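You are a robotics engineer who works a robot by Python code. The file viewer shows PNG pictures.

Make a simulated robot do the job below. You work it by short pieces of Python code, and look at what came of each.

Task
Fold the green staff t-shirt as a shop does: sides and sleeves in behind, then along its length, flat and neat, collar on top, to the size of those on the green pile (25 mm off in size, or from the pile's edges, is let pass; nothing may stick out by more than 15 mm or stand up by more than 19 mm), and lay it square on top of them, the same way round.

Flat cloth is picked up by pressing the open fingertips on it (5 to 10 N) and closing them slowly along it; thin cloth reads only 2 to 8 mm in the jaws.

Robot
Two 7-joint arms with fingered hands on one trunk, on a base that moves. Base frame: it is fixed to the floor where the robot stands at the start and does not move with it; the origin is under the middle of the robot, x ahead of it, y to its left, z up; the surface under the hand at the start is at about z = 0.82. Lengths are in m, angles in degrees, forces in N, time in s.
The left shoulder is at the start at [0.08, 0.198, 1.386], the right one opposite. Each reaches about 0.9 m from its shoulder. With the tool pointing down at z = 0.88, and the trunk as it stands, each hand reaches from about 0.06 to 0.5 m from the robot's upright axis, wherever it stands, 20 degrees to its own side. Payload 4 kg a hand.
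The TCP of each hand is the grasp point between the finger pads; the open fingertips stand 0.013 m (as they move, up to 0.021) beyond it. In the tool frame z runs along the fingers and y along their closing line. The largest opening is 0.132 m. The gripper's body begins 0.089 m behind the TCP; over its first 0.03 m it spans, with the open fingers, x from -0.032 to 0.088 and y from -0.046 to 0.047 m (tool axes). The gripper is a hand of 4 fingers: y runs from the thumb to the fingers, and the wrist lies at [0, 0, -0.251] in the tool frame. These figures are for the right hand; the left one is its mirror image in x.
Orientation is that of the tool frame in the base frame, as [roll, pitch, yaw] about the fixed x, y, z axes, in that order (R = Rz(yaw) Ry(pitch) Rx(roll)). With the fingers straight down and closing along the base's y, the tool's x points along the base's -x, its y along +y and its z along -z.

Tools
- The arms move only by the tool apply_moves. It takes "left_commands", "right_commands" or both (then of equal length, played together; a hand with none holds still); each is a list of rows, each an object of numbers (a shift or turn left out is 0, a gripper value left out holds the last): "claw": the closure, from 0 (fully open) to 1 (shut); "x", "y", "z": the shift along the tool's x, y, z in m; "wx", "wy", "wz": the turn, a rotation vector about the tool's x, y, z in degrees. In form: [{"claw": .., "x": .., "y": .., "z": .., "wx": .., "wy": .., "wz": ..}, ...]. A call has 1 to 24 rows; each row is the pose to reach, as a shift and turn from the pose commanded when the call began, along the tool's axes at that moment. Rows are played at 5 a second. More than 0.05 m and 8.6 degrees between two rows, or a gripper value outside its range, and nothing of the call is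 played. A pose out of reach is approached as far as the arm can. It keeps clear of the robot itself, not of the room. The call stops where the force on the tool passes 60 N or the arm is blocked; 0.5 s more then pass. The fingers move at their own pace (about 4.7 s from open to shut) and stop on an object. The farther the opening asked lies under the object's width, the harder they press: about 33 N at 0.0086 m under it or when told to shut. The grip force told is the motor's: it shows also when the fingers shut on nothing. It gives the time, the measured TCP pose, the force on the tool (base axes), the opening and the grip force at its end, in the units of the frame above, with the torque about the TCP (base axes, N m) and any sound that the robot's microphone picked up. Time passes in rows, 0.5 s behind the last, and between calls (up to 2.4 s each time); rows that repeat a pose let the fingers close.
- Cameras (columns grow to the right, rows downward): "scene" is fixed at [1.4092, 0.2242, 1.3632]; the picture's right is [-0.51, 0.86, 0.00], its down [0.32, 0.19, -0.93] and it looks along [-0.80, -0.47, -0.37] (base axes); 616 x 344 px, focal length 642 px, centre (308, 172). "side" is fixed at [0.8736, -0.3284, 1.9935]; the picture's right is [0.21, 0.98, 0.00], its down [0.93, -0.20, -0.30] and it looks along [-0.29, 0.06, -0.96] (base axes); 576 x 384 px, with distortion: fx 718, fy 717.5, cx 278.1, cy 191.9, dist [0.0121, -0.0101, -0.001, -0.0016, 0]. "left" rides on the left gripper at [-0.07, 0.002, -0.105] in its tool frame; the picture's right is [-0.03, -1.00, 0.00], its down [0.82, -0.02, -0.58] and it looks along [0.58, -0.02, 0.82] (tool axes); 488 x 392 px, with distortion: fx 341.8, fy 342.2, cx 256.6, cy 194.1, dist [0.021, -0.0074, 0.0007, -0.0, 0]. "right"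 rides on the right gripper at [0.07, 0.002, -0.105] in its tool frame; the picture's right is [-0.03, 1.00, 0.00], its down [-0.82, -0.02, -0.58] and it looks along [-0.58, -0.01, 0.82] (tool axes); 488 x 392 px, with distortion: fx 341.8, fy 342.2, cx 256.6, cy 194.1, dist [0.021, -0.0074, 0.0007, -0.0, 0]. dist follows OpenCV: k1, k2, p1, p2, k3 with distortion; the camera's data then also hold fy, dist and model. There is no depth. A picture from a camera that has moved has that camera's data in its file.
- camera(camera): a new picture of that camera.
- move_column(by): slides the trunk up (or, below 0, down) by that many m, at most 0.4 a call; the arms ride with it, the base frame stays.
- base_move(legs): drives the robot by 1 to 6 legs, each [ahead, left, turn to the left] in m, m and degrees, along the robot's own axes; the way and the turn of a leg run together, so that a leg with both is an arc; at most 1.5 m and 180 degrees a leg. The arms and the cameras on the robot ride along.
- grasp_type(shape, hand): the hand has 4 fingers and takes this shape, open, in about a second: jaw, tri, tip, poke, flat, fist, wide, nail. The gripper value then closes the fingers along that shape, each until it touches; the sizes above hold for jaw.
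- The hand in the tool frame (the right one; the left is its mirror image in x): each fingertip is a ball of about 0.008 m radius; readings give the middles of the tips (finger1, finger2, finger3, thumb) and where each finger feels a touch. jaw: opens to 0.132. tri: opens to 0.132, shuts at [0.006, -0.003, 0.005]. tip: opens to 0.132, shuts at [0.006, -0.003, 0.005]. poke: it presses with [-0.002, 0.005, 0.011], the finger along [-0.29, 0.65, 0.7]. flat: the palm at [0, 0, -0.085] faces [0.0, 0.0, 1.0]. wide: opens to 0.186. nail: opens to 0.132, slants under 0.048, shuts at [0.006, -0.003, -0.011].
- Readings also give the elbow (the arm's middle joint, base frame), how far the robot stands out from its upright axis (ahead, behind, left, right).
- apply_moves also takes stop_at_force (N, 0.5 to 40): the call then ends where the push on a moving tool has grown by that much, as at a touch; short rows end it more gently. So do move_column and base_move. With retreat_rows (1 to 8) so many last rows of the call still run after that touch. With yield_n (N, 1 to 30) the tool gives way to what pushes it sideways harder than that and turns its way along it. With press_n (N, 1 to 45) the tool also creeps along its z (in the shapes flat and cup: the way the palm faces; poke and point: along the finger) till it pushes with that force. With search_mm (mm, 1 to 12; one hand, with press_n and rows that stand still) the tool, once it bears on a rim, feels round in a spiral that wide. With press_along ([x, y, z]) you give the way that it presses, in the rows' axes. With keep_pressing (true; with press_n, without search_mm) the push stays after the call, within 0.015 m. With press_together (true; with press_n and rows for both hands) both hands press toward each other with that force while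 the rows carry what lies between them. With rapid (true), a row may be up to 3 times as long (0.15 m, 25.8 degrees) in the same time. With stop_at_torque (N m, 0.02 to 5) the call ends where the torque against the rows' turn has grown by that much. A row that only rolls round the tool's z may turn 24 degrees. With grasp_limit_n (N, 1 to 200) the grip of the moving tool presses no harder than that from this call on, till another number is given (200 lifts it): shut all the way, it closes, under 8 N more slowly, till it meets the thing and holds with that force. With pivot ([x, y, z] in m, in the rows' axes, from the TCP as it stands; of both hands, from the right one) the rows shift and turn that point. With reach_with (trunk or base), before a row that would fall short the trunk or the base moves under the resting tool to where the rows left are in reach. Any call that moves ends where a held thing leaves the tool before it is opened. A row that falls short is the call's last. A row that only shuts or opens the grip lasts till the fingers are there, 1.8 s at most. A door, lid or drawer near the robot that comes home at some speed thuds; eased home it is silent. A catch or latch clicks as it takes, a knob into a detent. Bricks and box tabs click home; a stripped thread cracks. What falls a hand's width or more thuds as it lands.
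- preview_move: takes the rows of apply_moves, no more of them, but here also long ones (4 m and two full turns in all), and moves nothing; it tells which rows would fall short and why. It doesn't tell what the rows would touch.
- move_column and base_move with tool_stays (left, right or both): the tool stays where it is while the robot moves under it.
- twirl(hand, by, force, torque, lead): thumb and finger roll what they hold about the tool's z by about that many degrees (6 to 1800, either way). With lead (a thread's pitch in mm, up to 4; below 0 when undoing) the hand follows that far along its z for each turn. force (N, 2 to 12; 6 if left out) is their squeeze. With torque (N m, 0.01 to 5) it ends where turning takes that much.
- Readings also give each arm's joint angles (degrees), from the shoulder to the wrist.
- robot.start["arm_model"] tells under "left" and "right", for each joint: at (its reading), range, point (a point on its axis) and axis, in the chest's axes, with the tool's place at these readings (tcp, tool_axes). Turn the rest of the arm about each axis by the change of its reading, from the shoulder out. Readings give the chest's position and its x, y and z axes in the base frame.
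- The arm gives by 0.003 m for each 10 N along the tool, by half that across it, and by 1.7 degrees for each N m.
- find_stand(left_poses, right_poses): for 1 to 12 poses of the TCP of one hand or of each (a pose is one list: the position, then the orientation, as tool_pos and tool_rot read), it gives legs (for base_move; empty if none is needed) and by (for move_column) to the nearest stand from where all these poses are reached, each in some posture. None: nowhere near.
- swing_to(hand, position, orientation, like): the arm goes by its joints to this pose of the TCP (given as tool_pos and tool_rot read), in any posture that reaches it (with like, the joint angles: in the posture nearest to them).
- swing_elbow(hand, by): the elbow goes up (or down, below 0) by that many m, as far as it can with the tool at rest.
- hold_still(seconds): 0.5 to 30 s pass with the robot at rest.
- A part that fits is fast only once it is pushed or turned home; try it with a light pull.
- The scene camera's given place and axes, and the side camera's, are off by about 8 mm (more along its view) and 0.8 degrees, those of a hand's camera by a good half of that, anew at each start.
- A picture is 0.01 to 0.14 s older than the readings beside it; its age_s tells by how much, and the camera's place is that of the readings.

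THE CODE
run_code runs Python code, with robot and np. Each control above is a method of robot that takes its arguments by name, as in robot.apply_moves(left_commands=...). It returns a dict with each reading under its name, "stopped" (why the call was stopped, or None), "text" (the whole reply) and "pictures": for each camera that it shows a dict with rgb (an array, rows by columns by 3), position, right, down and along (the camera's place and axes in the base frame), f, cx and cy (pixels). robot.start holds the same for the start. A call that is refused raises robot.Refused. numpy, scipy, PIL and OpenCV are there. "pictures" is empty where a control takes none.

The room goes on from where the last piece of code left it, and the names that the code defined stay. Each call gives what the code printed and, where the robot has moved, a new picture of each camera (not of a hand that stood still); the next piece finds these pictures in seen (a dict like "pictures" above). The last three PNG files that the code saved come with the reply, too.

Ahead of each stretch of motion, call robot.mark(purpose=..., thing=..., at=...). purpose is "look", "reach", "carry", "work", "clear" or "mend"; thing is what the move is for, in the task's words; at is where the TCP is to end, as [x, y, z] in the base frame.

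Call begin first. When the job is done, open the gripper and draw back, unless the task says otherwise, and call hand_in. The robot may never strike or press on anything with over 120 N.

Request:
begin()

```text
The code runs in /workdir/runs/start0.
t: 0.0
left_tool_pos: [0.528, -0.0879, 1.0502]
left_tool_rot: [179.9, 0.0, 179.9]
left_contact_force: [0.0, 0.0, 0.0]
left_moment: [0.0, 0.0, 0.0]
left_gripper_width: 0.1318
left_grip_force: 0.1
left_shape: jaw
left_fingertips: [[-0.0186, 0.0739, 0.0052], [0.0179, 0.0734, 0.0046], [0.018, -0.0741, 0.0046], [-0.0174, -0.0738, 0.0055]]
left_joint angles: [-32.5, 19.4, 63.6, 24.9, 127.4, 138.0, -110.0]
left_elbow: [0.271, 0.075, 1.243]
right_tool_pos: [0.3557, -0.3934, 1.0404]
right_tool_rot: [180.0, 0.0, 180.0]
right_contact_force: [0.0, 0.0, 0.0]
right_moment: [0.0, 0.0, 0.0]
right_gripper_width: 0.1318
right_grip_force: 0.1
right_shape: jaw
right_fingertips: [[0.0177, 0.0733, 0.0052], [-0.018, 0.0737, 0.0047], [-0.0182, -0.0744, 0.0048], [0.0179, -0.0743, 0.0046]]
right_joint angles: [35.4, -38.9, 91.2, 65.9, 105.8, 163.9, -19.6]
right_elbow: [0.12, -0.226, 1.181]
trunk travel left (down, up): [-0.795, 0.045]
robot x, y, heading: [0.0007, 0.0002, 0.1]
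stands out: [0.62, 0.28, 0.29, 0.48]
chest position: [0.0027, -0.0017, 1.3857]
chest axes: [[1.0, 0.0, -0.0019], [0.0, 1.0, 0.0012], [0.0019, -0.0012, 1.0]]
at 0 s; pictures: scene, right, left, side
```

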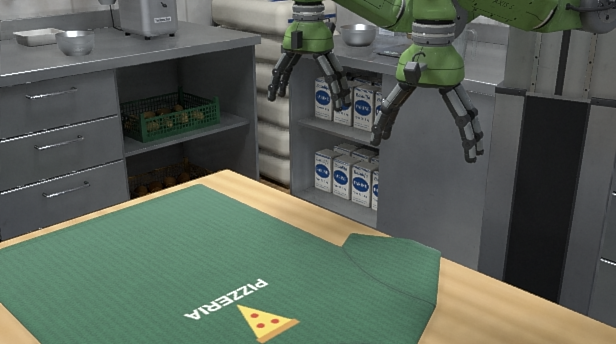

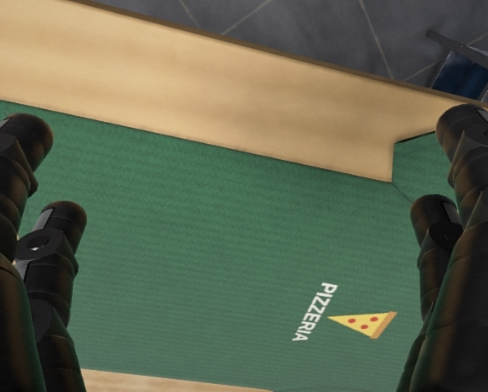

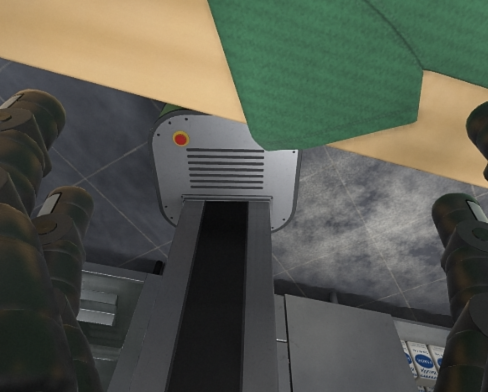

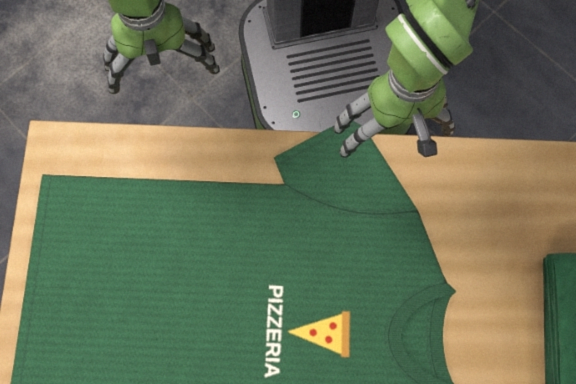

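```python
import numpy as np, cv2
from PIL import Image
print(robot.start.keys())
for k,p in robot.start['pictures'].items():
    print(k,{a:(b if a!='rgb' else b.shape) for a,b in p.items()})
    im=Image.fromarray(p['rgb']); im.resize((im.width*2,im.height*2),Image.LANCZOS).save(f's_{k}.png')
print(robot.start['arm_model'])
print(robot.start['text'])
```

```text
dict_keys(['stopped', 'text', 't', 'left_tool_pos', 'left_tool_rot', 'left_contact_force', 'left_moment', 'left_gripper_width', 'left_grip_force', 'left_shape', 'left_fingertips', 'left_joint angles', 'left_elbow', 'right_tool_pos', 'right_tool_rot', 'right_contact_force', 'right_moment', 'right_gripper_width', 'right_grip_force', 'right_shape', 'right_fingertips', 'right_joint angles', 'right_elbow', 'trunk travel left (down, up)', 'robot x, y, heading', 'stands out', 'chest position', 'chest axes', 'pictures', 'arm_model'])
scene {'position': array([1.4092, 0.2242, 1.3632]), 'right': array([-0.5072,  0.8618,  0.    ]), 'down': array([ 0.3195,  0.188 , -0.9288]), 'along': array([-0.8004, -0.4711, -0.3707]), 'f': 641.9, 'cx': 308.0, 'cy': 172.0, 'age_s': 0.11, 'rgb': (344, 616, 3)}
right {'position': array([ 0.2851, -0.3917,  1.1453]), 'right': array([ 2.580e-02,  9.997e-01, -9.000e-04]), 'down': array([ 0.8164, -0.0206,  0.5772]), 'along': array([ 0.5769, -0.0156, -0.8167]), 'f': 341.8, 'cx': 256.6, 'cy': 194.1, 'fy': 342.2, 'dist': array([ 0.021 , -0.0074,  0.0007, -0.    ,  0.    ]), 'model': 'radial', 'age_s': 0.102, 'rgb': (392, 488, 3)}
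left {'position': array([ 0.5973, -0.0866,  1.1564]), 'right': array([ 0.0246, -0.9997,  0.    ]), 'down': array([-0.8163, -0.02  ,  0.5772]), 'along': array([-0.577 , -0.0142, -0.8166]), 'f': 341.8, 'cx': 256.6, 'cy': 194.1, 'fy': 342.2, 'dist': array([ 0.021 , -0.0074,  0.0007, -0.    ,  0.    ]), 'model': 'radial', 'age_s': 0.079, 'rgb': (392, 488, 3)}
side {'position': array([ 0.8736, -0.3284,  1.9935]), 'right': array([0.209 , 0.9779, 0.    ]), 'down': array([ 0.9344, -0.1997, -0.2951]), 'along': array([-0.2886,  0.0617, -0.9555]), 'f': 718.0, 'cx': 278.1, 'cy': 191.9, 'fy': 717.5, 'dist': array([ 0.0121, -0.0101, -0.001 , -0.0016,  0.    ]), 'model': 'radial', 'age_s': 0.093, 'rgb': (384, 576, 3)}
{'left': {'at': [-32.54, 19.44, 63.59, 24.94, 127.42, 137.99, -110.03], 'range': [[-107.0, 107.0], [-66.0, 124.0], [-26.0, 95.0], [2.0, 147.0], [-164.0, 164.0], [-164.0, 164.0], [-172.0, 172.0]], 'point': [[0.0771, 0.1993, 0.1001], [0.0773, 0.1992, 0.0], [0.1247, 0.169, -0.1582], [0.2689, 0.077, -0.1424], [0.3566, 0.021, -0.1463], [0.5228, -0.0851, -0.0818], [0.5231, -0.0851, -0.1518]], 'axis': [[-0.0019, 0.0012, 1.0], [-0.5379, -0.843, 0.0], [-0.5379, -0.843, 0.0], [-0.5379, -0.843, 0.0], [-0.8012, 0.5113, -0.3108], [-0.2979, 0.8143, 0.4982], [-0.0043, 0.0009, 1.0]], 'slides': [False, False, False, False, False, False, False], 'tcp': [0.5239, -0.0853, -0.3331], 'tool_axes': [[-1.0, 0.001, -0.0043], [0.001, 1.0, -0.0009], [0.0043, -0.0009, -1.0]]}, 'right': {'at': [35.42, -38.92, 91.18, 65.87, 105.81, 163.88, -19.58], 'range': [[-107.0, 107.0], [-66.0, 124.0], [-26.0, 95.0], [2.0, 147.0], [-164.0, 164.0], [-164.0, 164.0], [-172.0, 172.0]], 'point': [[0.0771, -0.1957, 0.1006], [0.0773, -0.1958, 0.0005], [-0.0084, -0.1348, -0.1304], [0.1179, -0.2247, -0.2043], [0.2019, -0.2844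, -0.1898], [0.3508, -0.3903, -0.0916], [0.3511, -0.3905, -0.1616]], 'axis': [[0.0019, -0.0012, -1.0], [-0.5795, -0.815, -0.0001], [-0.5795, -0.815, -0.0001], [-0.5795, -0.815, -0.0001], [0.7178, -0.5105, 0.4735], [0.8173, -0.2916, -0.497], [0.0031, -0.002, -1.0]], 'slides': [False, False, False, False, False, False, False], 'tcp': [0.3516, -0.3908, -0.3429], 'tool_axes': [[-1.0, 0.0006, -0.0031], [0.0006, 1.0, -0.002], [0.0031, -0.002, -1.0]]}}
t: 0.0
left_tool_pos: [0.528, -0.0879, 1.0502]
left_tool_rot: [179.9, 0.0, 179.9]
left_contact_force: [0.0, 0.0, 0.0]
left_moment: [0.0, 0.0, 0.0]
left_gripper_width: 0.1318
left_grip_force: 0.1
left_shape: jaw
left_fingertips: [[-0.0186, 0.0739, 0.0052], [0.0179, 0.0734, 0.0046], [0.018, -0.0741, 0.0046], [-0.0174, -0.0738, 0.0055]]
left_joint angles: [-32.5, 19.4, 63.6, 24.9, 127.4, 138.0, -110.0]
left_elbow: [0.271, 0.075, 1.243]
right_tool_pos: [0.3557, -0.3934, 1.0404]
right_tool_rot: [180.0, 0.0, 180.0]
right_contact_force: [0.0, 0.0, 0.0]
right_moment: [0.0, 0.0, 0.0]
right_gripper_width: 0.1318
right_grip_force: 0.1
right_shape: jaw
right_fingertips: [[0.0177, 0.0733, 0.0052], [-0.018, 0.0737, 0.0047], [-0.0182, -0.0744, 0.0048], [0.0179, -0.0743, 0.0046]]
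right_joint angles: [35.4, -38.9, 91.2, 65.9, 105.8, 163.9, -19.6]
right_elbow: [0.12, -0.226, 1.181]
trunk travel left (down, up): [-0.795, 0.045]
robot x, y, heading: [0.0007, 0.0002, 0.1]
stands out: [0.62, 0.28, 0.29, 0.48]
chest position: [0.0027, -0.0017, 1.3857]
chest axes: [[1.0, 0.0, -0.0019], [0.0, 1.0, 0.0012], [0.0019, -0.0012, 1.0]]
at 0 s; pictures: s_right.png, s_left.png, s_side.png
```

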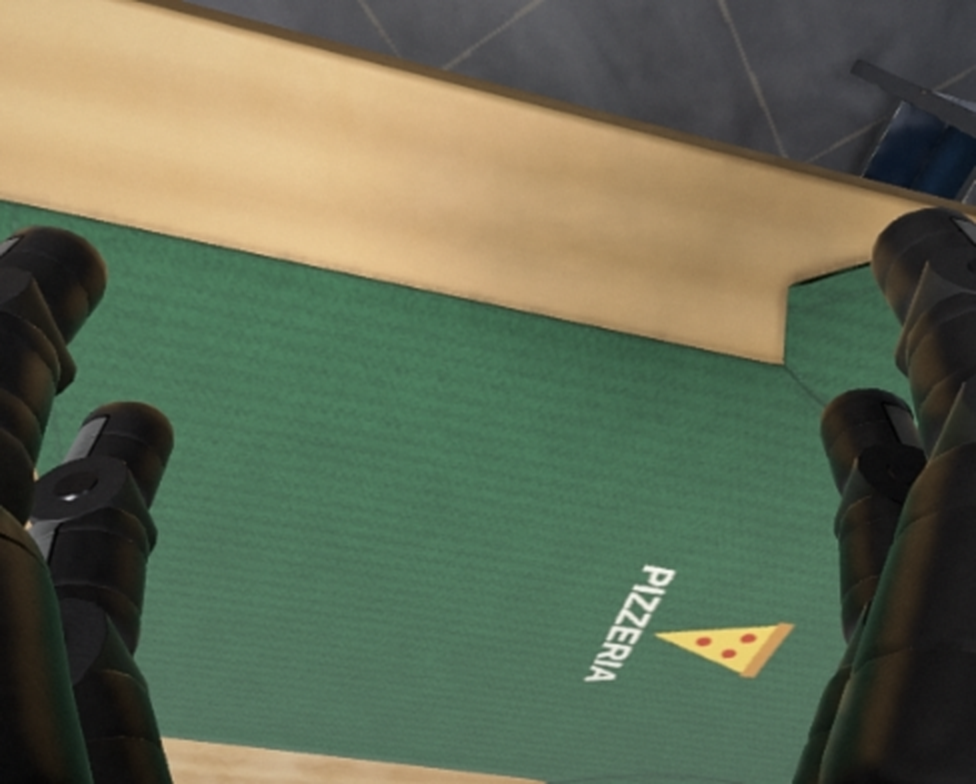

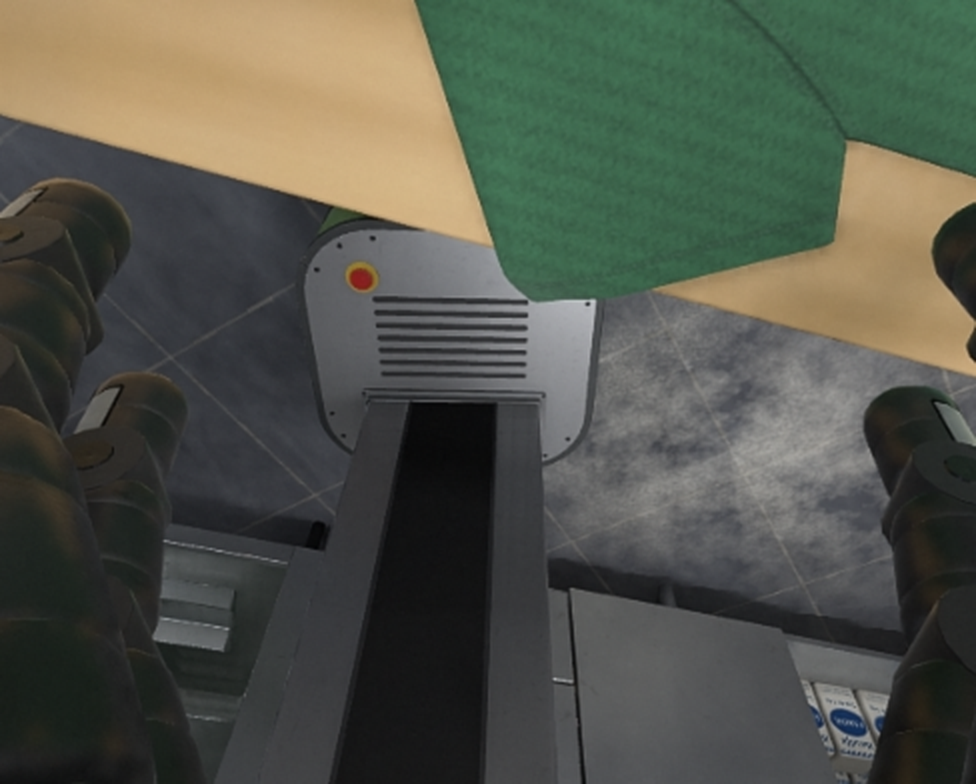

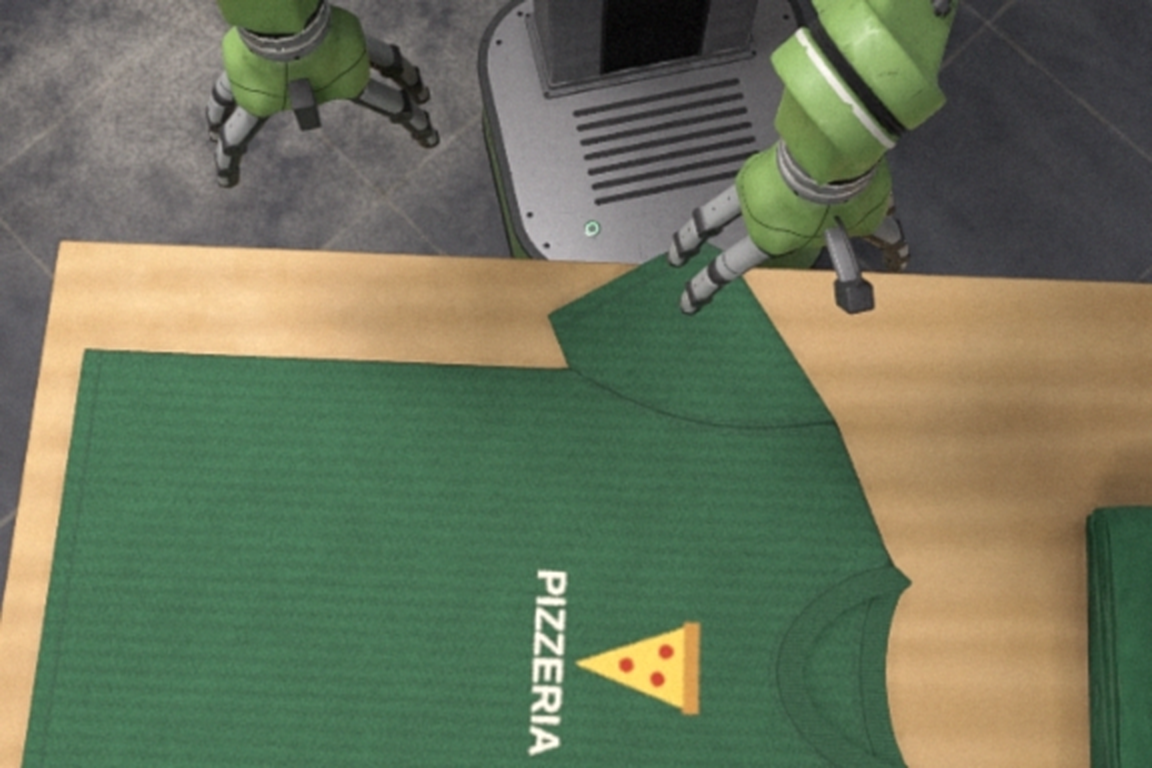

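```python
def proj(p,P):
    P=np.asarray(P,float); d=P-p['position']
    z=d@p['along']; x=d@p['right']/z; y=d@p['down']/z
    if 'dist' in p and p['dist'] is not None:
        k1,k2,p1,p2,k3=p['dist']; r2=x*x+y*y; r2c=np.minimum(r2,1.5)
        s=1+k1*r2c+k2*r2c**2+k3*r2c**3
        x,y=x*s+2*p1*x*y+p2*(r2+2*x*x), y*s+p1*(r2+2*y*y)+2*p2*x*y
    u=p['f']*x+p['cx']; v=p.get('fy',p['f'])*y+p['cy']
    u=np.where(z>0.01,u,-1e4)
    return np.stack([u,v],-1)
def ray(p,u,v):
    K=np.array([[p['f'],0,p['cx']],[0,p.get('fy',p['f']),p['cy']],[0,0,1]])
    dist=np.array(p['dist'],float) if 'dist' in p else np.zeros(5)
    x,y=cv2.undistortPoints(np.array([[[u,v]]],float),K,dist)[0,0]
    d=p['along']+x*p['right']+y*p['down']; return d/np.linalg.norm(d)
def hit(p,u,v,z=0.82):
    d=ray(p,u,v); return p['position']+d*(z-p['position'][2])/d[2]
def ortho(p,z=0.82,xr=(0.1,1.4),yr=(-0.9,0.7),s=600,grid=True):
    xs=np.arange(xr[1],xr[0],-1/s); ys=np.arange(yr[1],yr[0],-1/s)
    Y,X=np.meshgrid(ys,xs); P=np.stack([X,Y,np.full_like(X,z)],-1)
    uv=proj(p,P).astype(np.float32)
    im=cv2.remap(p['rgb'],uv[...,0],uv[...,1],cv2.INTER_CUBIC)
    if grid:
        for x in np.arange(np.ceil(xr[0]*10)/10,xr[1],0.1):
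            r=int(round((xr[1]-x)*s)); im[r:r+1,::3]=(255,255,0); cv2.putText(im,f'{x:.1f}',(0,r),0,0.4,(255,255,255),1)
        for y in np.arange(np.ceil(yr[0]*10)/10,yr[1],0.1):
            c=int(round((yr[1]-y)*s)); im[::3,c:c+1]=(255,255,0); cv2.putText(im,f'{y:.1f}',(c,10),0,0.4,(255,255,255),1)
    return im
P0=robot.start['pictures']
for k in ['side','scene','right']:
    Image.fromarray(ortho(P0[k])).save(f'o_{k}.png')
```

```text
at 0 s; pictures: o_side.png, o_scene.png, o_right.png
```

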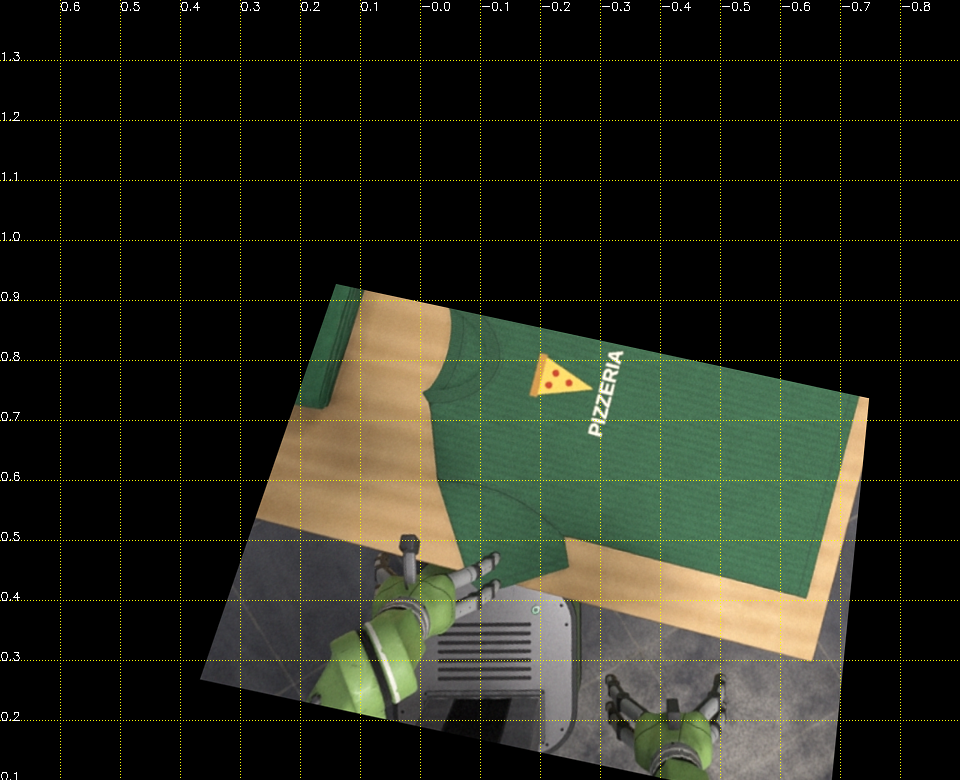

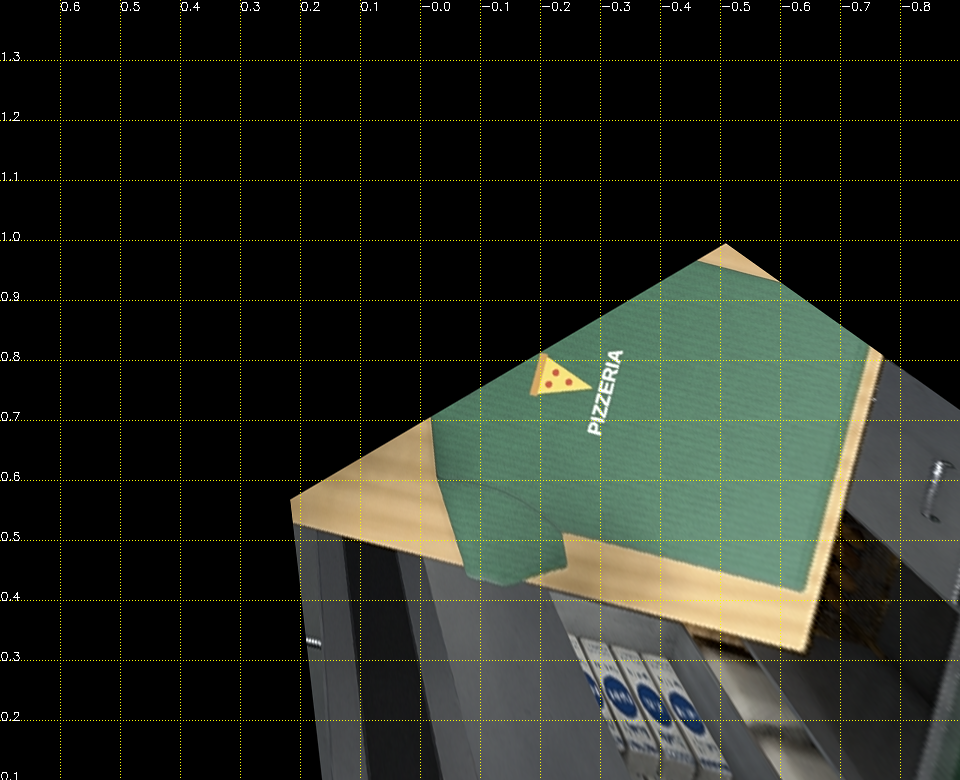

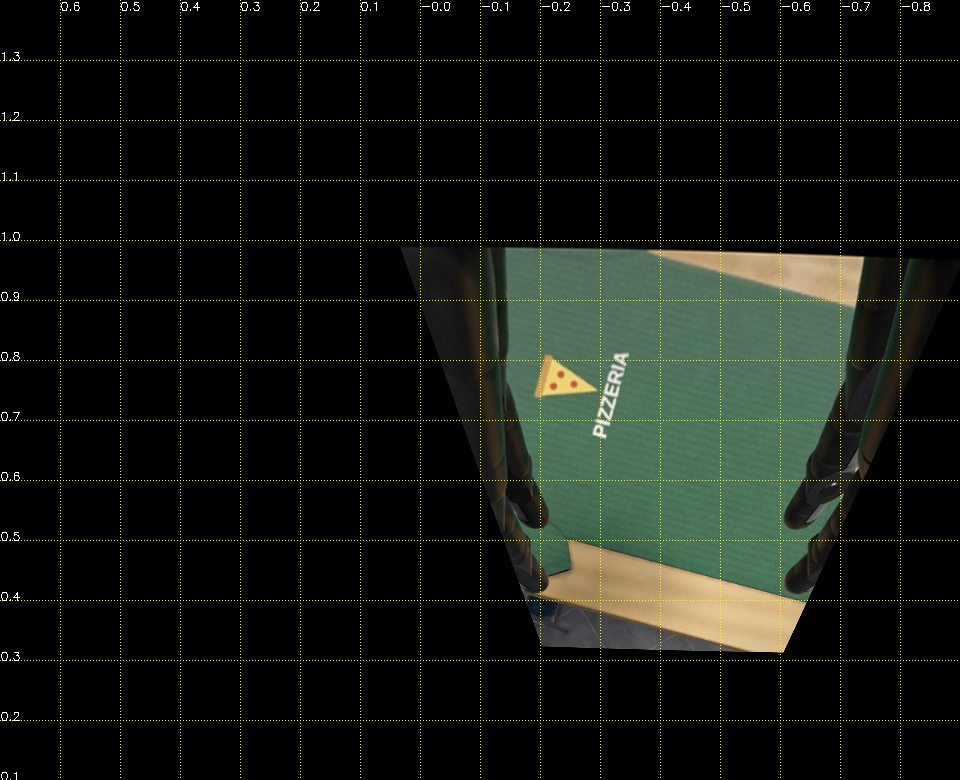

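```python
def crop(p,x0,y0,x1,y1,k,name,gain=1.0):
    a=np.clip(p['rgb'][y0:y1,x0:x1].astype(float)*gain,0,255).astype(np.uint8)
    Image.fromarray(a).resize(((x1-x0)*k,(y1-y0)*k),Image.BICUBIC).save(name)
crop(P0['right'],340,0,488,130,6,'a.png',2.0)
crop(P0['side'],420,200,576,384,5,'b.png',1.4)
crop(P0['scene'],300,0,616,344,3,'c.png',1.3)
# base corners: triangulate
def tri(obs):
    A=np.zeros((3,3));b=np.zeros(3)
    for p,u,v in obs:
        d=ray(p,u,v);M=np.eye(3)-np.outer(d,d);A+=M;b+=M@p['position']
    return np.linalg.solve(A,b)
print('grille',tri([(P0['side'],298,101),(P0['left'],263,150)]),tri([(P0['side'],288,57),(P0['left'],262,187)]))
print('column foot',tri([(P0['side'],273,48),(P0['left'],271,195)]))
for z in (0.25,0.3,0.35):
    print(z,hit(P0['left'],185,115,z),hit(P0['left'],153,135,z),hit(P0['left'],300,160,z))
print('pizza tip',tri([(P0['side'],288.5,331.5),(P0['right'],328,317.5)]),tri([(P0['side'],288.5,331.5),(P0['scene'],237,303)]))
```

```text
grille [ 0.12161445 -0.11534538  0.26417585] [-0.00654053 -0.11546172  0.2685068 ]
column foot [-0.05305684 -0.14670279  0.24557502]
0.25 [0.22159587 0.10376574 0.25      ] [0.15830622 0.2019022  0.25      ] [ 0.08655023 -0.23083215  0.25      ]
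0.3 [0.24232095 0.09326454 0.3       ] [0.18252256 0.18598747 0.3       ] [ 0.11472486 -0.22287583  0.3       ]
0.35 [0.26304602 0.08276334 0.35      ] [0.2067389  0.17007274 0.35      ] [ 0.1428995  -0.21491951  0.35      ]
pizza tip [ 0.75392027 -0.28895124  0.81859206] [ 0.75366996 -0.28554301  0.82238429]
at 0 s; pictures: a.png, b.png, c.png
```

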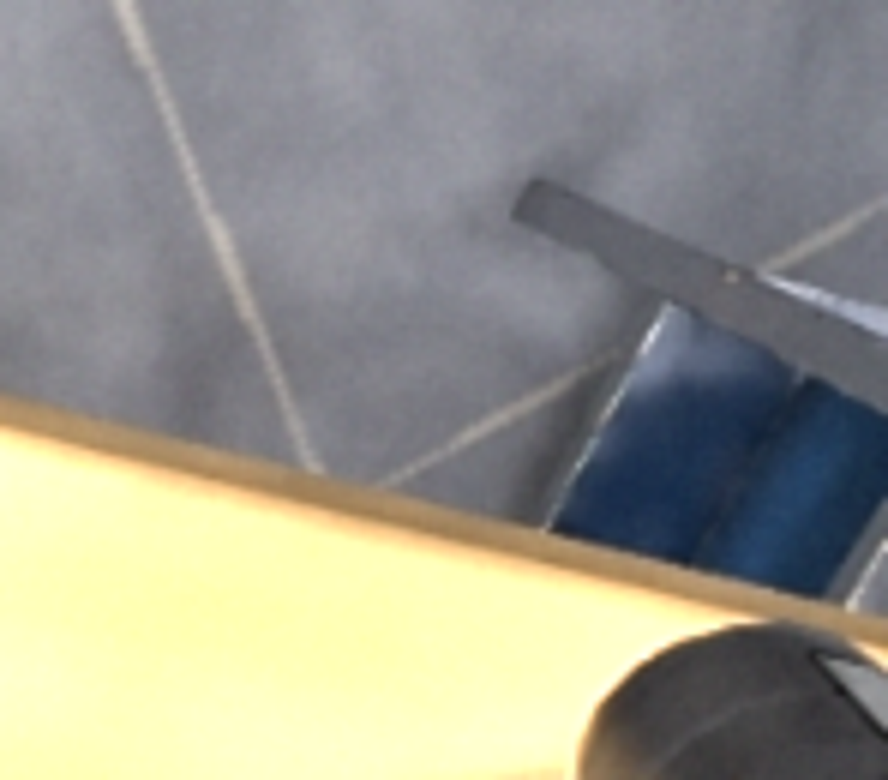

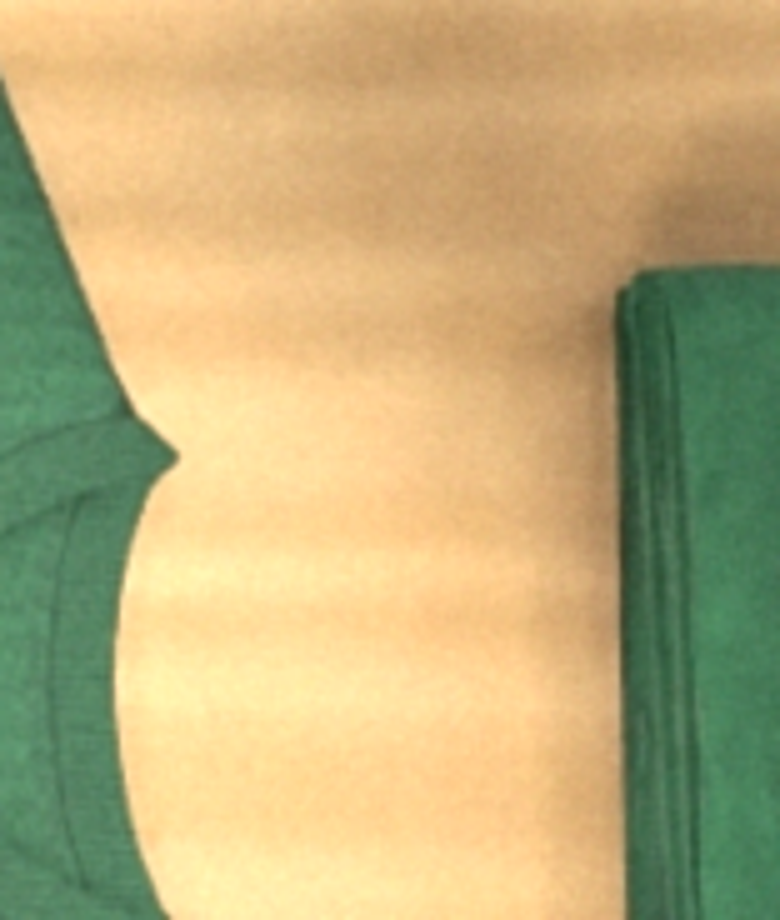

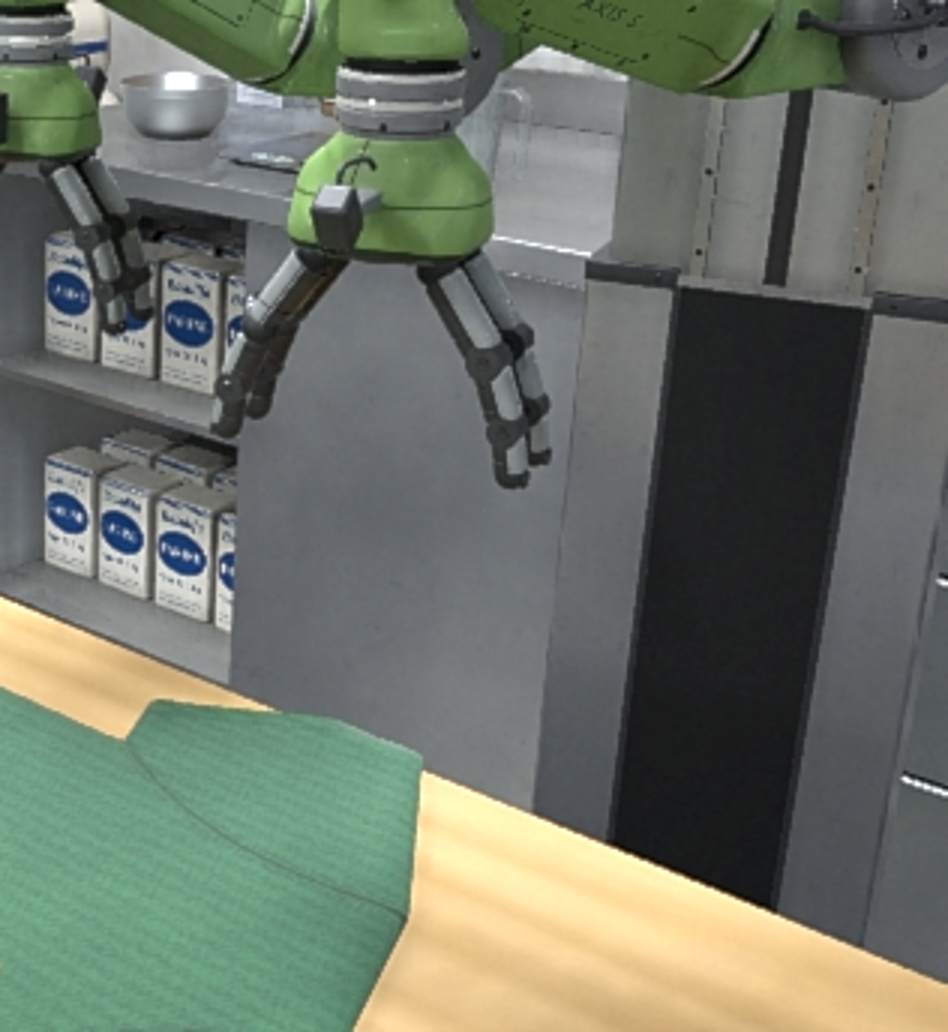

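```python
from scipy.spatial.transform import Rotation as Rot
def ang(a,b): d=b-a; return np.degrees(np.arctan2(d[1],d[0]))-90
S=P0['side'];Rr=P0['right'];L=P0['left'];Sc=P0['scene']
print('edge side',ang(hit(S,30.5,120.5),hit(S,575,141.5)))
print('shirt side',ang(hit(S,42.5,174.5),hit(S,284,184)))
print('edge right',ang(hit(Rr,70,0),hit(Rr,450,100)),'shirt',ang(hit(Rr,0,100),hit(Rr,392,182)))
print('edge left',ang(hit(L,487,187),hit(L,0,58)))
TH=np.radians(-14.0)
U=np.array([np.cos(TH),np.sin(TH),0]);V=np.array([-np.sin(TH),np.cos(TH),0]);Z=np.array([0,0,1.])
def T(P): P=np.asarray(P,float); return np.array([P@U,P@V,P[2]])
def B(u,v,z): return u*U+v*V+z*Z
np.set_printoptions(precision=3,suppress=True,linewidth=150)
for n,(p,a,b) in dict(tablecorner=(S,30.5,120.5),tableedge=(S,575,141.5),hemcorner=(S,42.5,174.5),hem2=(S,11,383),armpit=(S,284,184),sleevelow=(S,274,158),shoulder=(S,418,211),neck=(S,447,284),collartip=(S,456,291),pizza=(S,288.5,331.5),
   r_armpit=(Rr,392,182),r_far=(Rr,85,369),r_far2=(Rr,270,390),r_pizza=(Rr,328,317.5),l_armpit=(L,423,70),l_sleevelow=(L,417,121),l_tip=(L,262,150),l_edge=(L,0,58),l_edge2=(L,487,187),l_sh=(L,208,0),
   sc_hem=(Sc,200,184),sc_far=(Sc,0,303),sc_far2=(Sc,40,343),sc_pizza=(Sc,237,303)).items():
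    print(n,T(hit(p,a,b)))
for z in (0.82,0.86,0.87,0.88): print(z,T(hit(S,544,258,z)),T(hit(S,556,253,z)),T(hit(S,545,383,z)),T(hit(S,560,383,z)),T(hit(S,575,253,z)))
print('leg foot',T(hit(Rr,428,33,0)), 'shelf',[T(hit(Rr,451,51,z)) for z in (0.1,0.15,0.2)],[T(hit(Rr,431,88,z)) for z in (0.1,0.15,0.2)])
def orthoT(p,z=0.82,ur=(0.35,1.25),vr=(-0.65,0.85),s=700,grid=0.1,gain=1.0):
    us=np.arange(ur[1],ur[0],-1/s); vs=np.arange(vr[1],vr[0],-1/s)
    Vv,Uu=np.meshgrid(vs,us); P=Uu[...,None]*U+Vv[...,None]*V+z*Z
    uv=proj(p,P).astype(np.float32)
    im=cv2.remap(p['rgb'],uv[...,0],uv[...,1],cv2.INTER_CUBIC)
    im=np.clip(im*gain,0,255).astype(np.uint8)
    if grid:
        for x in np.arange(np.ceil(ur[0]/grid)*grid,ur[1],grid):
            r=int(round((ur[1]-x)*s)); im[r:r+1,::4]=(255,255,0); cv2.putText(im,f'{x:.2f}',(0,r),0,0.4,(255,255,255),1)
        for y in np.arange(np.ceil(vr[0]/grid)*grid,vr[1],grid):
            c=int(round((vr[1]-y)*s)); im[::4,c:c+1]=(255,255,0); cv2.putText(im,f'{y:.2f}',(c,10),0,0.4,(255,255,255),1)
    return im
Image.fromarray(orthoT(S)).save('a.png');Image.fromarray(orthoT(L)).save('b.png')
```

```text
edge side -14.42952538131847
shirt side -14.408958124535246
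edge right -15.358617911574171 shirt -14.715953072502671
edge left -14.44479809882553
tablecorner [ 0.448 -0.559  0.82 ]
tableedge [0.455 0.396 0.82 ]
hemcorner [ 0.547 -0.525  0.82 ]
hem2 [ 0.895 -0.529  0.82 ]
armpit [ 0.55 -0.11  0.82]
sleevelow [ 0.504 -0.129  0.82 ]
shoulder [0.591 0.119 0.82 ]
neck [0.714 0.164 0.82 ]
collartip [0.725 0.178 0.82 ]
pizza [ 0.8   -0.095  0.82 ]
r_armpit [ 0.546 -0.115  0.82 ]
r_far [ 1.038 -0.479  0.82 ]
r_far2 [ 1.042 -0.136  0.82 ]
r_pizza [ 0.801 -0.102  0.82 ]
l_armpit [ 0.553 -0.117  0.82 ]
l_sleevelow [ 0.506 -0.139  0.82 ]
l_tip [0.43  0.007 0.82 ]
l_edge [0.458 0.269 0.82 ]
l_edge2 [ 0.453 -0.262  0.82 ]
l_sh [0.556 0.092 0.82 ]
sc_hem [ 0.557 -0.514  0.82 ]
sc_far [ 1.049 -0.353  0.82 ]
sc_far2 [ 1.05  -0.214  0.82 ]
sc_pizza [ 0.798 -0.098  0.82 ]
0.82 [0.665 0.327 0.82 ] [0.656 0.347 0.82 ] [0.867 0.313 0.82 ] [0.866 0.337 0.82 ] [0.655 0.379 0.82 ]
0.86 [0.674 0.312 0.86 ] [0.665 0.332 0.86 ] [0.869 0.299 0.86 ] [0.868 0.322 0.86 ] [0.664 0.362 0.86 ]
0.87 [0.676 0.308 0.87 ] [0.668 0.328 0.87 ] [0.869 0.295 0.87 ] [0.869 0.318 0.87 ] [0.667 0.358 0.87 ]
0.88 [0.679 0.304 0.88 ] [0.67  0.324 0.88 ] [0.87  0.291 0.88 ] [0.869 0.314 0.88 ] [0.669 0.354 0.88 ]
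leg foot [0.459 0.244 0.   ] shelf [array([0.48 , 0.284, 0.1  ]), array([0.475, 0.255, 0.15 ]), array([0.47 , 0.227, 0.2  ])] [array([0.59 , 0.282, 0.1  ]), array([0.579, 0.254, 0.15 ]), array([0.569, 0.225, 0.2  ])]
at 0 s; pictures: a.png, b.png
```

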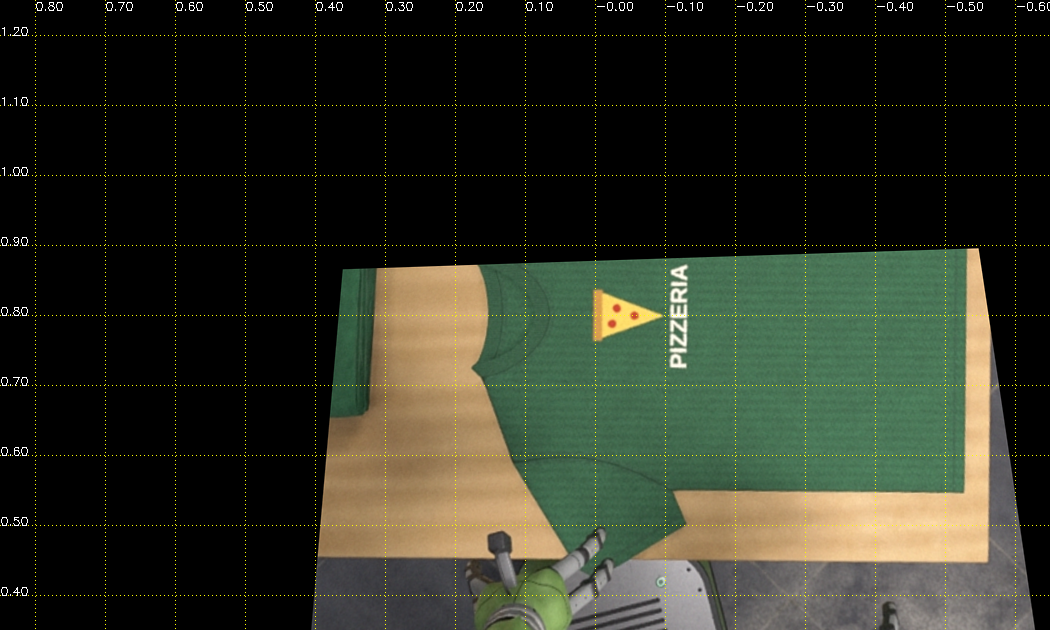

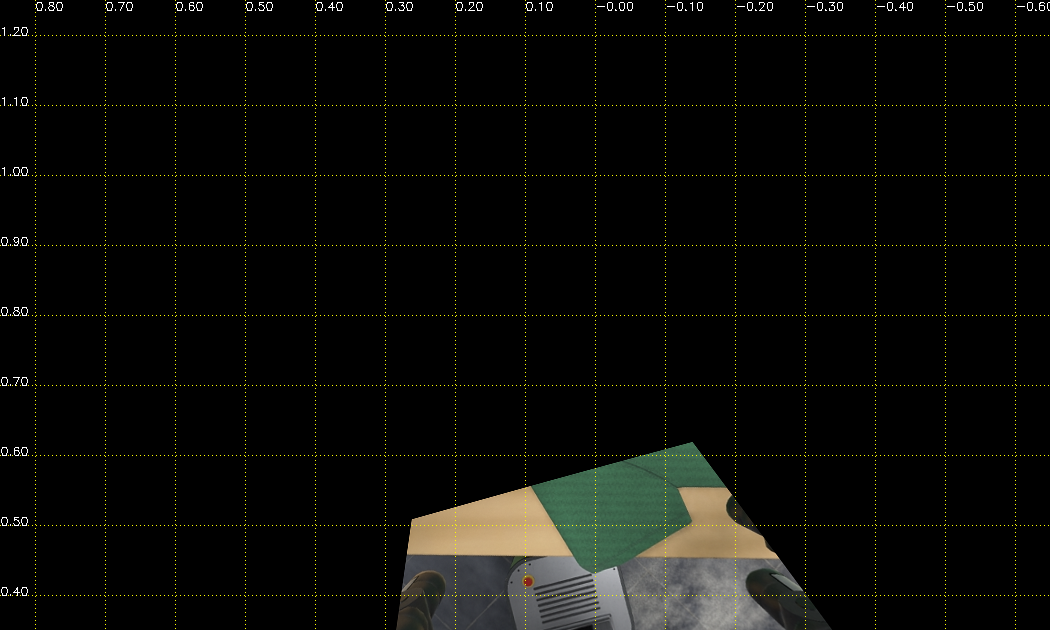

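```python
from scipy.optimize import least_squares
TH=np.radians(-14.45)
U=np.array([np.cos(TH),np.sin(TH),0]);V=np.array([-np.sin(TH),np.cos(TH),0])
RT=np.stack([U,V,Z],1)
AM=robot.start['arm_model']
def fk(h,q,pts=False):
    m=AM[h];R=np.eye(3);t=np.zeros(3);out=[]
    for i in range(7):
        a=np.array(m['axis'][i]);a=a/np.linalg.norm(a);p=np.array(m['point'][i])
        out.append(R@p+t)
        Ri=Rot.from_rotvec(a*np.radians(q[i]-m['at'][i])).as_matrix()
        t=R@(p-Ri@p)+t;R=R@Ri
    P=R@np.array(m['tcp'])+t;Rt=R@np.array(m['tool_axes']).T
    return (P,Rt,out) if pts else (P,Rt)
def ik(h,P,Rt,q0):
    lo,hi=np.array(AM[h]['range']).T
    def f(q):
        p,r=fk(h,q);return np.r_[(p-P)*1000,np.degrees(Rot.from_matrix(r@Rt.T).as_rotvec())*3,(q-q0)*0.02]
    s=least_squares(f,np.clip(q0,lo+2.1,hi-2.1),bounds=(lo+2,hi-2),max_nfev=60)
    return s.x,np.linalg.norm(s.fun[:6])
def Rdown(yaw): return Rot.from_euler('xyz',[180,0,yaw],degrees=True).as_matrix()
def chain(h,poses,base,q0,show=True):
    # poses in table frame, base=(u,v,heading,chest z)
    Rb=Rot.from_euler('z',base[2],degrees=True).as_matrix();c=np.array([base[0],base[1],base[3]]);q=np.array(q0,float)
    for P,R in poses:
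        q,e=ik(h,Rb.T@(np.array(P)-c),Rb.T@R,q)
        if show: print(h,np.array(P),np.round(q),round(e,1))
    return q
base=(0.27,-0.19,0,1.30)
for h,v,yaws in (('left',0.115,(90,270)),('right',-0.50,(90,270))):
  for yaw in yaws:
    q0=AM[h]['at'];print('yaw',yaw)
    p0=np.array(AM[h]['tcp'])+[base[0],base[1],base[3]]
    ps=[(p0+(np.array([0.665,v,1.0])-p0)*k,Rdown(180+(yaw-180)*k)) for k in (0.25,0.5,0.75,1)]
    q=chain(h,ps,base,q0,False)
    chain(h,[(p,Rdown(yaw)) for p in ([0.665,v,1.0],[0.665,v,0.83],[0.9,v,1.1],[0.55,v,0.83],[0.82,v,0.83],[0.57,v,1.1])],base,q)
```

```text
yaw 90
left [0.665 0.115 1.   ] [ -12.  -64.   64.  111.  121.   97. -170.] 170.3
left [0.665 0.115 0.83 ] [  -5.  -64.   93.   52.  130.   82. -170.] 116.0
left [0.9   0.115 1.1  ] [  -1.   11.   93.    4.  130.  101. -170.] 169.1
left [0.55  0.115 0.83 ] [ -12.  -64.   93.   47.  120.  101. -170.] 139.3
left [0.82  0.115 0.83 ] [  -1.  -19.   93.    4.  135.   74. -170.] 108.5
left [0.57  0.115 1.1  ] [ -28.  -64.   41.  145.  104.  112. -170.] 196.2
yaw 270
left [0.665 0.115 1.   ] [ 18. -44.  93.  75. 107. 162. -91.] 23.0
left [0.665 0.115 0.83 ] [ 18. -32.  63.  74. 130. 134. -68.] 0.0
left [0.9   0.115 1.1  ] [ 11.  44.  58.  15. 111. 158. -80.] 0.0
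left [0.55  0.115 0.83 ] [ 28. -43.  46. 107. 125. 142. -83.] 0.0
left [0.82  0.115 0.83 ] [ 13.  14.  27.  64. 131. 133. -62.] 0.0
left [0.57  0.115 1.1  ] [ 25. -64.  91. 112. 107. 162. -98.] 78.8
yaw 90
right [ 0.665 -0.5    1.   ] [ 20. -43.  93.  74. 108. 162.  88.] 22.5
right [ 0.665 -0.5    0.83 ] [ 20. -31.  63.  73. 130. 134. 111.] 0.0
right [ 0.9 -0.5  1.1] [ 12.  44.  57.  15. 112. 158. 100.] 0.0
right [ 0.55 -0.5   0.83] [ 29. -43.  47. 106. 125. 142.  95.] 0.0
right [ 0.82 -0.5   0.83] [ 14.  15.  27.  63. 131. 133. 118.] 0.0
right [ 0.57 -0.5   1.1 ] [ 27. -64.  93. 109. 108. 162.  80.] 77.2
yaw 270
right [ 0.665 -0.5    1.   ] [ 20. -43.  93.  74. 108. 162. -92.] 22.5
right [ 0.665 -0.5    0.83 ] [ 20. -31.  63.  73. 130. 134. -69.] 0.0
right [ 0.9 -0.5  1.1] [ 12.  44.  57.  15. 112. 158. -80.] 0.0
right [ 0.55 -0.5   0.83] [ 29. -43.  47. 106. 125. 142. -85.] 0.0
right [ 0.82 -0.5   0.83] [ 14.  15.  27.  63. 131. 133. -62.] 0.0
right [ 0.57 -0.5   1.1 ] [  27.  -64.   93.  109.  108.  162. -100.] 77.2
at 0 s; pictures: none, as the robot has not moved
```

```python
m=AM['left'];p=np.array(m['point']);hd=np.array([np.cos(np.radians(-32.54)),np.sin(np.radians(-32.54)),0])
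wr=np.array(m['tcp'])-0.251*np.array(m['tool_axes'][2])
pl=lambda a:np.array([a@hd,a[2]])
l1,l2,l3=pl(p[2]-p[1]),pl(p[3]-p[2]),pl(wr-p[3]);print(l1,l2,l3)
def r2(v,a): a=np.radians(a);return np.stack([v[0]*np.cos(a)-v[1]*np.sin(a),v[0]*np.sin(a)+v[1]*np.cos(a)],-1)
q2,q3,q4=np.meshgrid(np.arange(-63,122,2.),np.arange(-23,93,2.),np.arange(5,145,2.),indexing='ij')
d2=q2-19.44;d3=d2+q3-63.59;d4=d3+q4-24.94
W=r2(l1,d2)+r2(l2,d3)+r2(l3,d4);a3=q2+q3+q4
for tilt in (-20,0,15,30,45):
    ok=(a3-tilt<116)&(a3-tilt>15)
    t=W[ok]+0.251*np.array([np.sin(np.radians(tilt)),-np.cos(np.radians(tilt))])
    print('tilt',tilt,[ (dz,round(t[s,0].min(),2),round(t[s,0].max(),2)) for dz in (-0.6,-0.55,-0.5,-0.45,-0.4,-0.35,-0.3,-0.25,-0.2,-0.15,-0.1) for s in [abs(t[:,1]-dz)<0.003] if s.any()].__repr__().replace('np.float64',''))
Image.fromarray(orthoT(Rr,z=0.0,ur=(0.2,0.9),vr=(-1.1,0.5),s=600,gain=1.5)).save('a.png')
Image.fromarray(orthoT(Rr,z=0.27,ur=(0.2,0.9),vr=(-1.1,0.5),s=600,gain=1.5)).save('b.png')
Image.fromarray(ortho(S,z=0.265,xr=(-0.4,0.5),yr=(-0.5,0.5),s=600)).save('c.png')
```

```text
[ 0.056 -0.158] [0.171 0.016] [0.301 0.06 ]
tilt -20 [(-0.6, (-0.21), (0.45)), (-0.55, (-0.15), (0.48)), (-0.5, (-0.06), (0.51)), (-0.45, (0.18), (0.53)), (-0.4, (0.36), (0.54)), (-0.35, (0.48), (0.55)), (-0.3, (0.53), (0.56)), (-0.25, (0.55), (0.56)), (-0.2, (0.55), (0.56)), (-0.15, (0.55), (0.55))]
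tilt 0 [(-0.6, (-0.11), (0.55)), (-0.55, (-0.03), (0.57)), (-0.5, (0.04), (0.6)), (-0.45, (0.08), (0.62)), (-0.4, (0.1), (0.63)), (-0.35, (0.37), (0.64)), (-0.3, (0.44), (0.64)), (-0.25, (0.48), (0.65)), (-0.2, (0.53), (0.64)), (-0.15, (0.58), (0.64)), (-0.1, (0.6), (0.63))]
tilt 15 [(-0.6, (-0.05), (0.6)), (-0.55, (0.02), (0.63)), (-0.5, (0.09), (0.66)), (-0.45, (0.13), (0.68)), (-0.4, (0.16), (0.69)), (-0.35, (0.17), (0.7)), (-0.3, (0.26), (0.71)), (-0.25, (0.45), (0.71)), (-0.2, (0.5), (0.71)), (-0.15, (0.52), (0.71)), (-0.1, (0.53), (0.7))]
tilt 30 [(-0.6, (0.02), (0.65)), (-0.55, (0.04), (0.68)), (-0.5, (0.13), (0.71)), (-0.45, (0.18), (0.73)), (-0.4, (0.21), (0.75)), (-0.35, (0.23), (0.76)), (-0.3, (0.23), (0.77)), (-0.25, (0.23), (0.77)), (-0.2, (0.28), (0.77)), (-0.15, (0.46), (0.77)), (-0.1, (0.51), (0.76))]
tilt 45 [(-0.6, (0.19), (0.67)), (-0.55, (0.15), (0.71)), (-0.5, (0.12), (0.74)), (-0.45, (0.19), (0.76)), (-0.4, (0.23), (0.79)), (-0.35, (0.26), (0.8)), (-0.3, (0.28), (0.81)), (-0.25, (0.28), (0.82)), (-0.2, (0.28), (0.82)), (-0.15, (0.26), (0.82)), (-0.1, (0.4), (0.82))]
at 0 s; pictures: a.png, b.png, c.png
```

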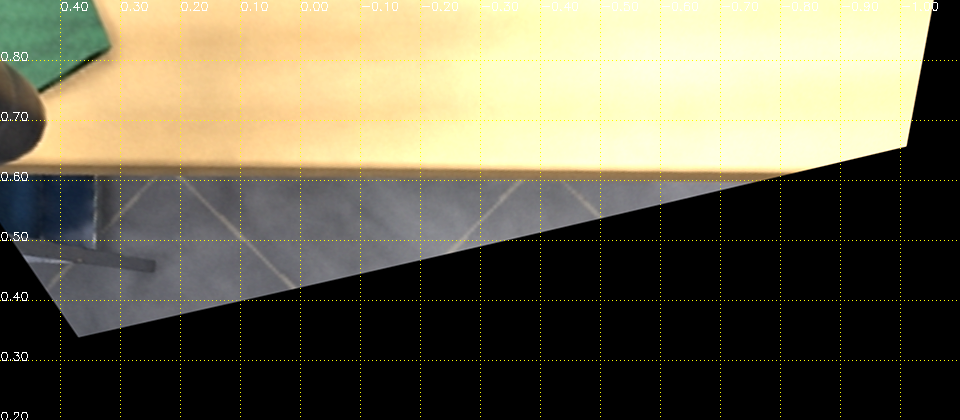

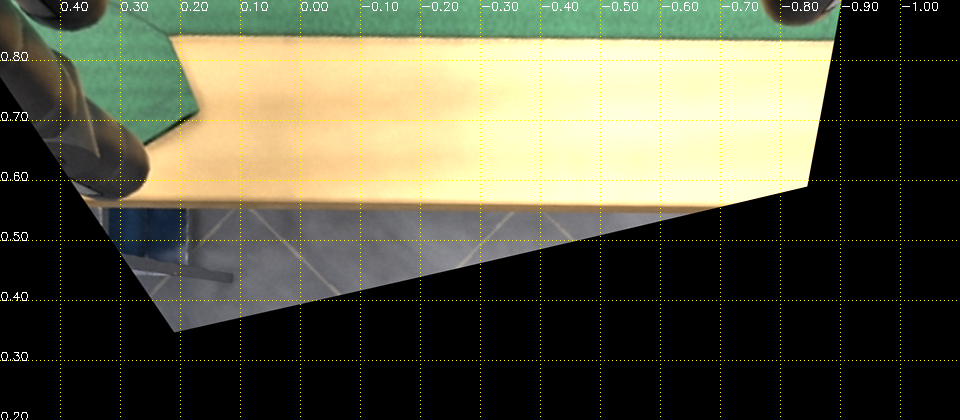

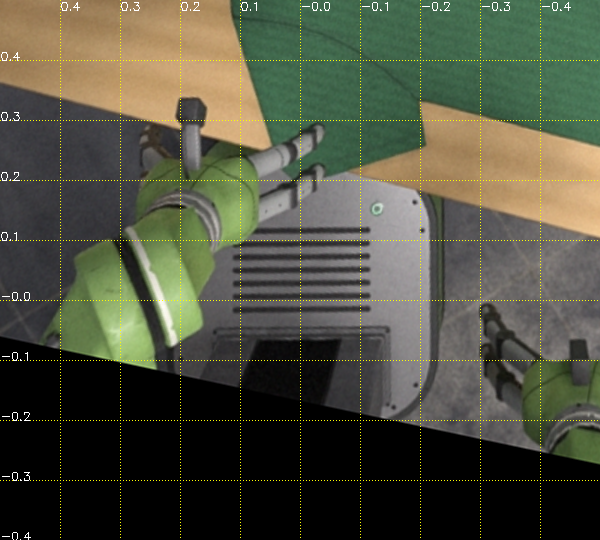

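```python
from scipy.spatial.transform import Slerp
last={}
def upd(r):
    global last
    last=r; return r
def pose(h,r=None):
    r=r or last
    return RT.T@np.array(r[h+'_tool_pos']), RT.T@Rot.from_euler('xyz',r[h+'_tool_rot'],degrees=True).as_matrix()
def show(r=None):
    r=r or last
    print('t',r['t'],'stopped',r['stopped'])
    x,y,hd=r['robot x, y, heading'];print('base',T([x,y,0])[:2],round(hd-np.degrees(TH),1),'chest z',r['chest position'][2])
    for h in ('left','right'):
        P,R=pose(h,r)
        print(h,np.round(P,4).tolist(),'z',R[:,2],'x',R[:,0],'F',RT.T@np.array(r[h+'_contact_force']),'w',r[h+'_gripper_width'],'g',r[h+'_grip_force'],'q',r[h+'_joint angles'])
tg=B(0.24,-0.2,0);turn=-14.55
al=Rot.from_euler('z',-turn/2,degrees=True).apply(tg)
robot.mark(purpose='reach',thing='green staff t-shirt',at=B(0.665,0.10,0.83).tolist())
r=upd(robot.base_move(legs=[[float(al[0]),float(al[1]),turn]]));show();print(r['text'])
```

```text
t 2.7 stopped None
base [ 0.236 -0.196] -0.3 chest z 1.3857
left [0.7624, -0.291, 1.0498] z [-0.002  0.004 -1.   ] x [-1.     0.006  0.002] F [ 0.81   2.067 -0.3  ] w 0.1318 g 0.0 q [-32.5, 19.4, 63.7, 24.9, 127.3, 138.1, -110.1]
right [0.5886, -0.5959, 1.0398] z [-0.002  0.002 -1.   ] x [-1.     0.006  0.002] F [-0.478 -0.949  0.4  ] w 0.1318 g 0.0 q [35.5, -39.0, 91.3, 65.8, 105.8, 163.9, -19.6]
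t: 2.7
left_tool_pos: [0.6657, -0.472, 1.0498]
left_tool_rot: [179.8, -0.1, 165.2]
left_contact_force: [1.3, 1.8, -0.3]
left_moment: [-0.35, 0.3, 0.03]
left_gripper_width: 0.1318
left_grip_force: 0.0
left_shape: jaw
left_fingertips: [[-0.0186, 0.0739, 0.0052], [0.0179, 0.0734, 0.0046], [0.018, -0.0741, 0.0046], [-0.0174, -0.0738, 0.0055]]
left_joint angles: [-32.5, 19.4, 63.7, 24.9, 127.3, 138.1, -110.1]
left_elbow: [0.459, -0.248, 1.243]
right_tool_pos: [0.4213, -0.7239, 1.0398]
right_tool_rot: [179.9, -0.1, 165.2]
right_contact_force: [-0.7, -0.8, 0.4]
right_moment: [0.2, -0.13, 0.1]
right_gripper_width: 0.1318
right_grip_force: 0.0
right_shape: jaw
right_fingertips: [[0.0177, 0.0733, 0.0052], [-0.018, 0.0737, 0.0047], [-0.0182, -0.0744, 0.0048], [0.0179, -0.0743, 0.0046]]
right_joint angles: [35.5, -39.0, 91.3, 65.8, 105.8, 163.9, -19.6]
right_elbow: [0.236, -0.501, 1.181]
trunk travel left (down, up): [-0.795, 0.045]
robot x, y, heading: [0.1801, -0.2485, -14.7]
stands out: [0.62, 0.28, 0.29, 0.48]
chest position: [0.1799, -0.2558, 1.3857]
chest axes: [[0.9672, -0.2541, -0.0025], [0.2541, 0.9672, 0.002], [0.0019, -0.0025, 1.0]]
at 3 s; pictures: scene, right, left, side
```

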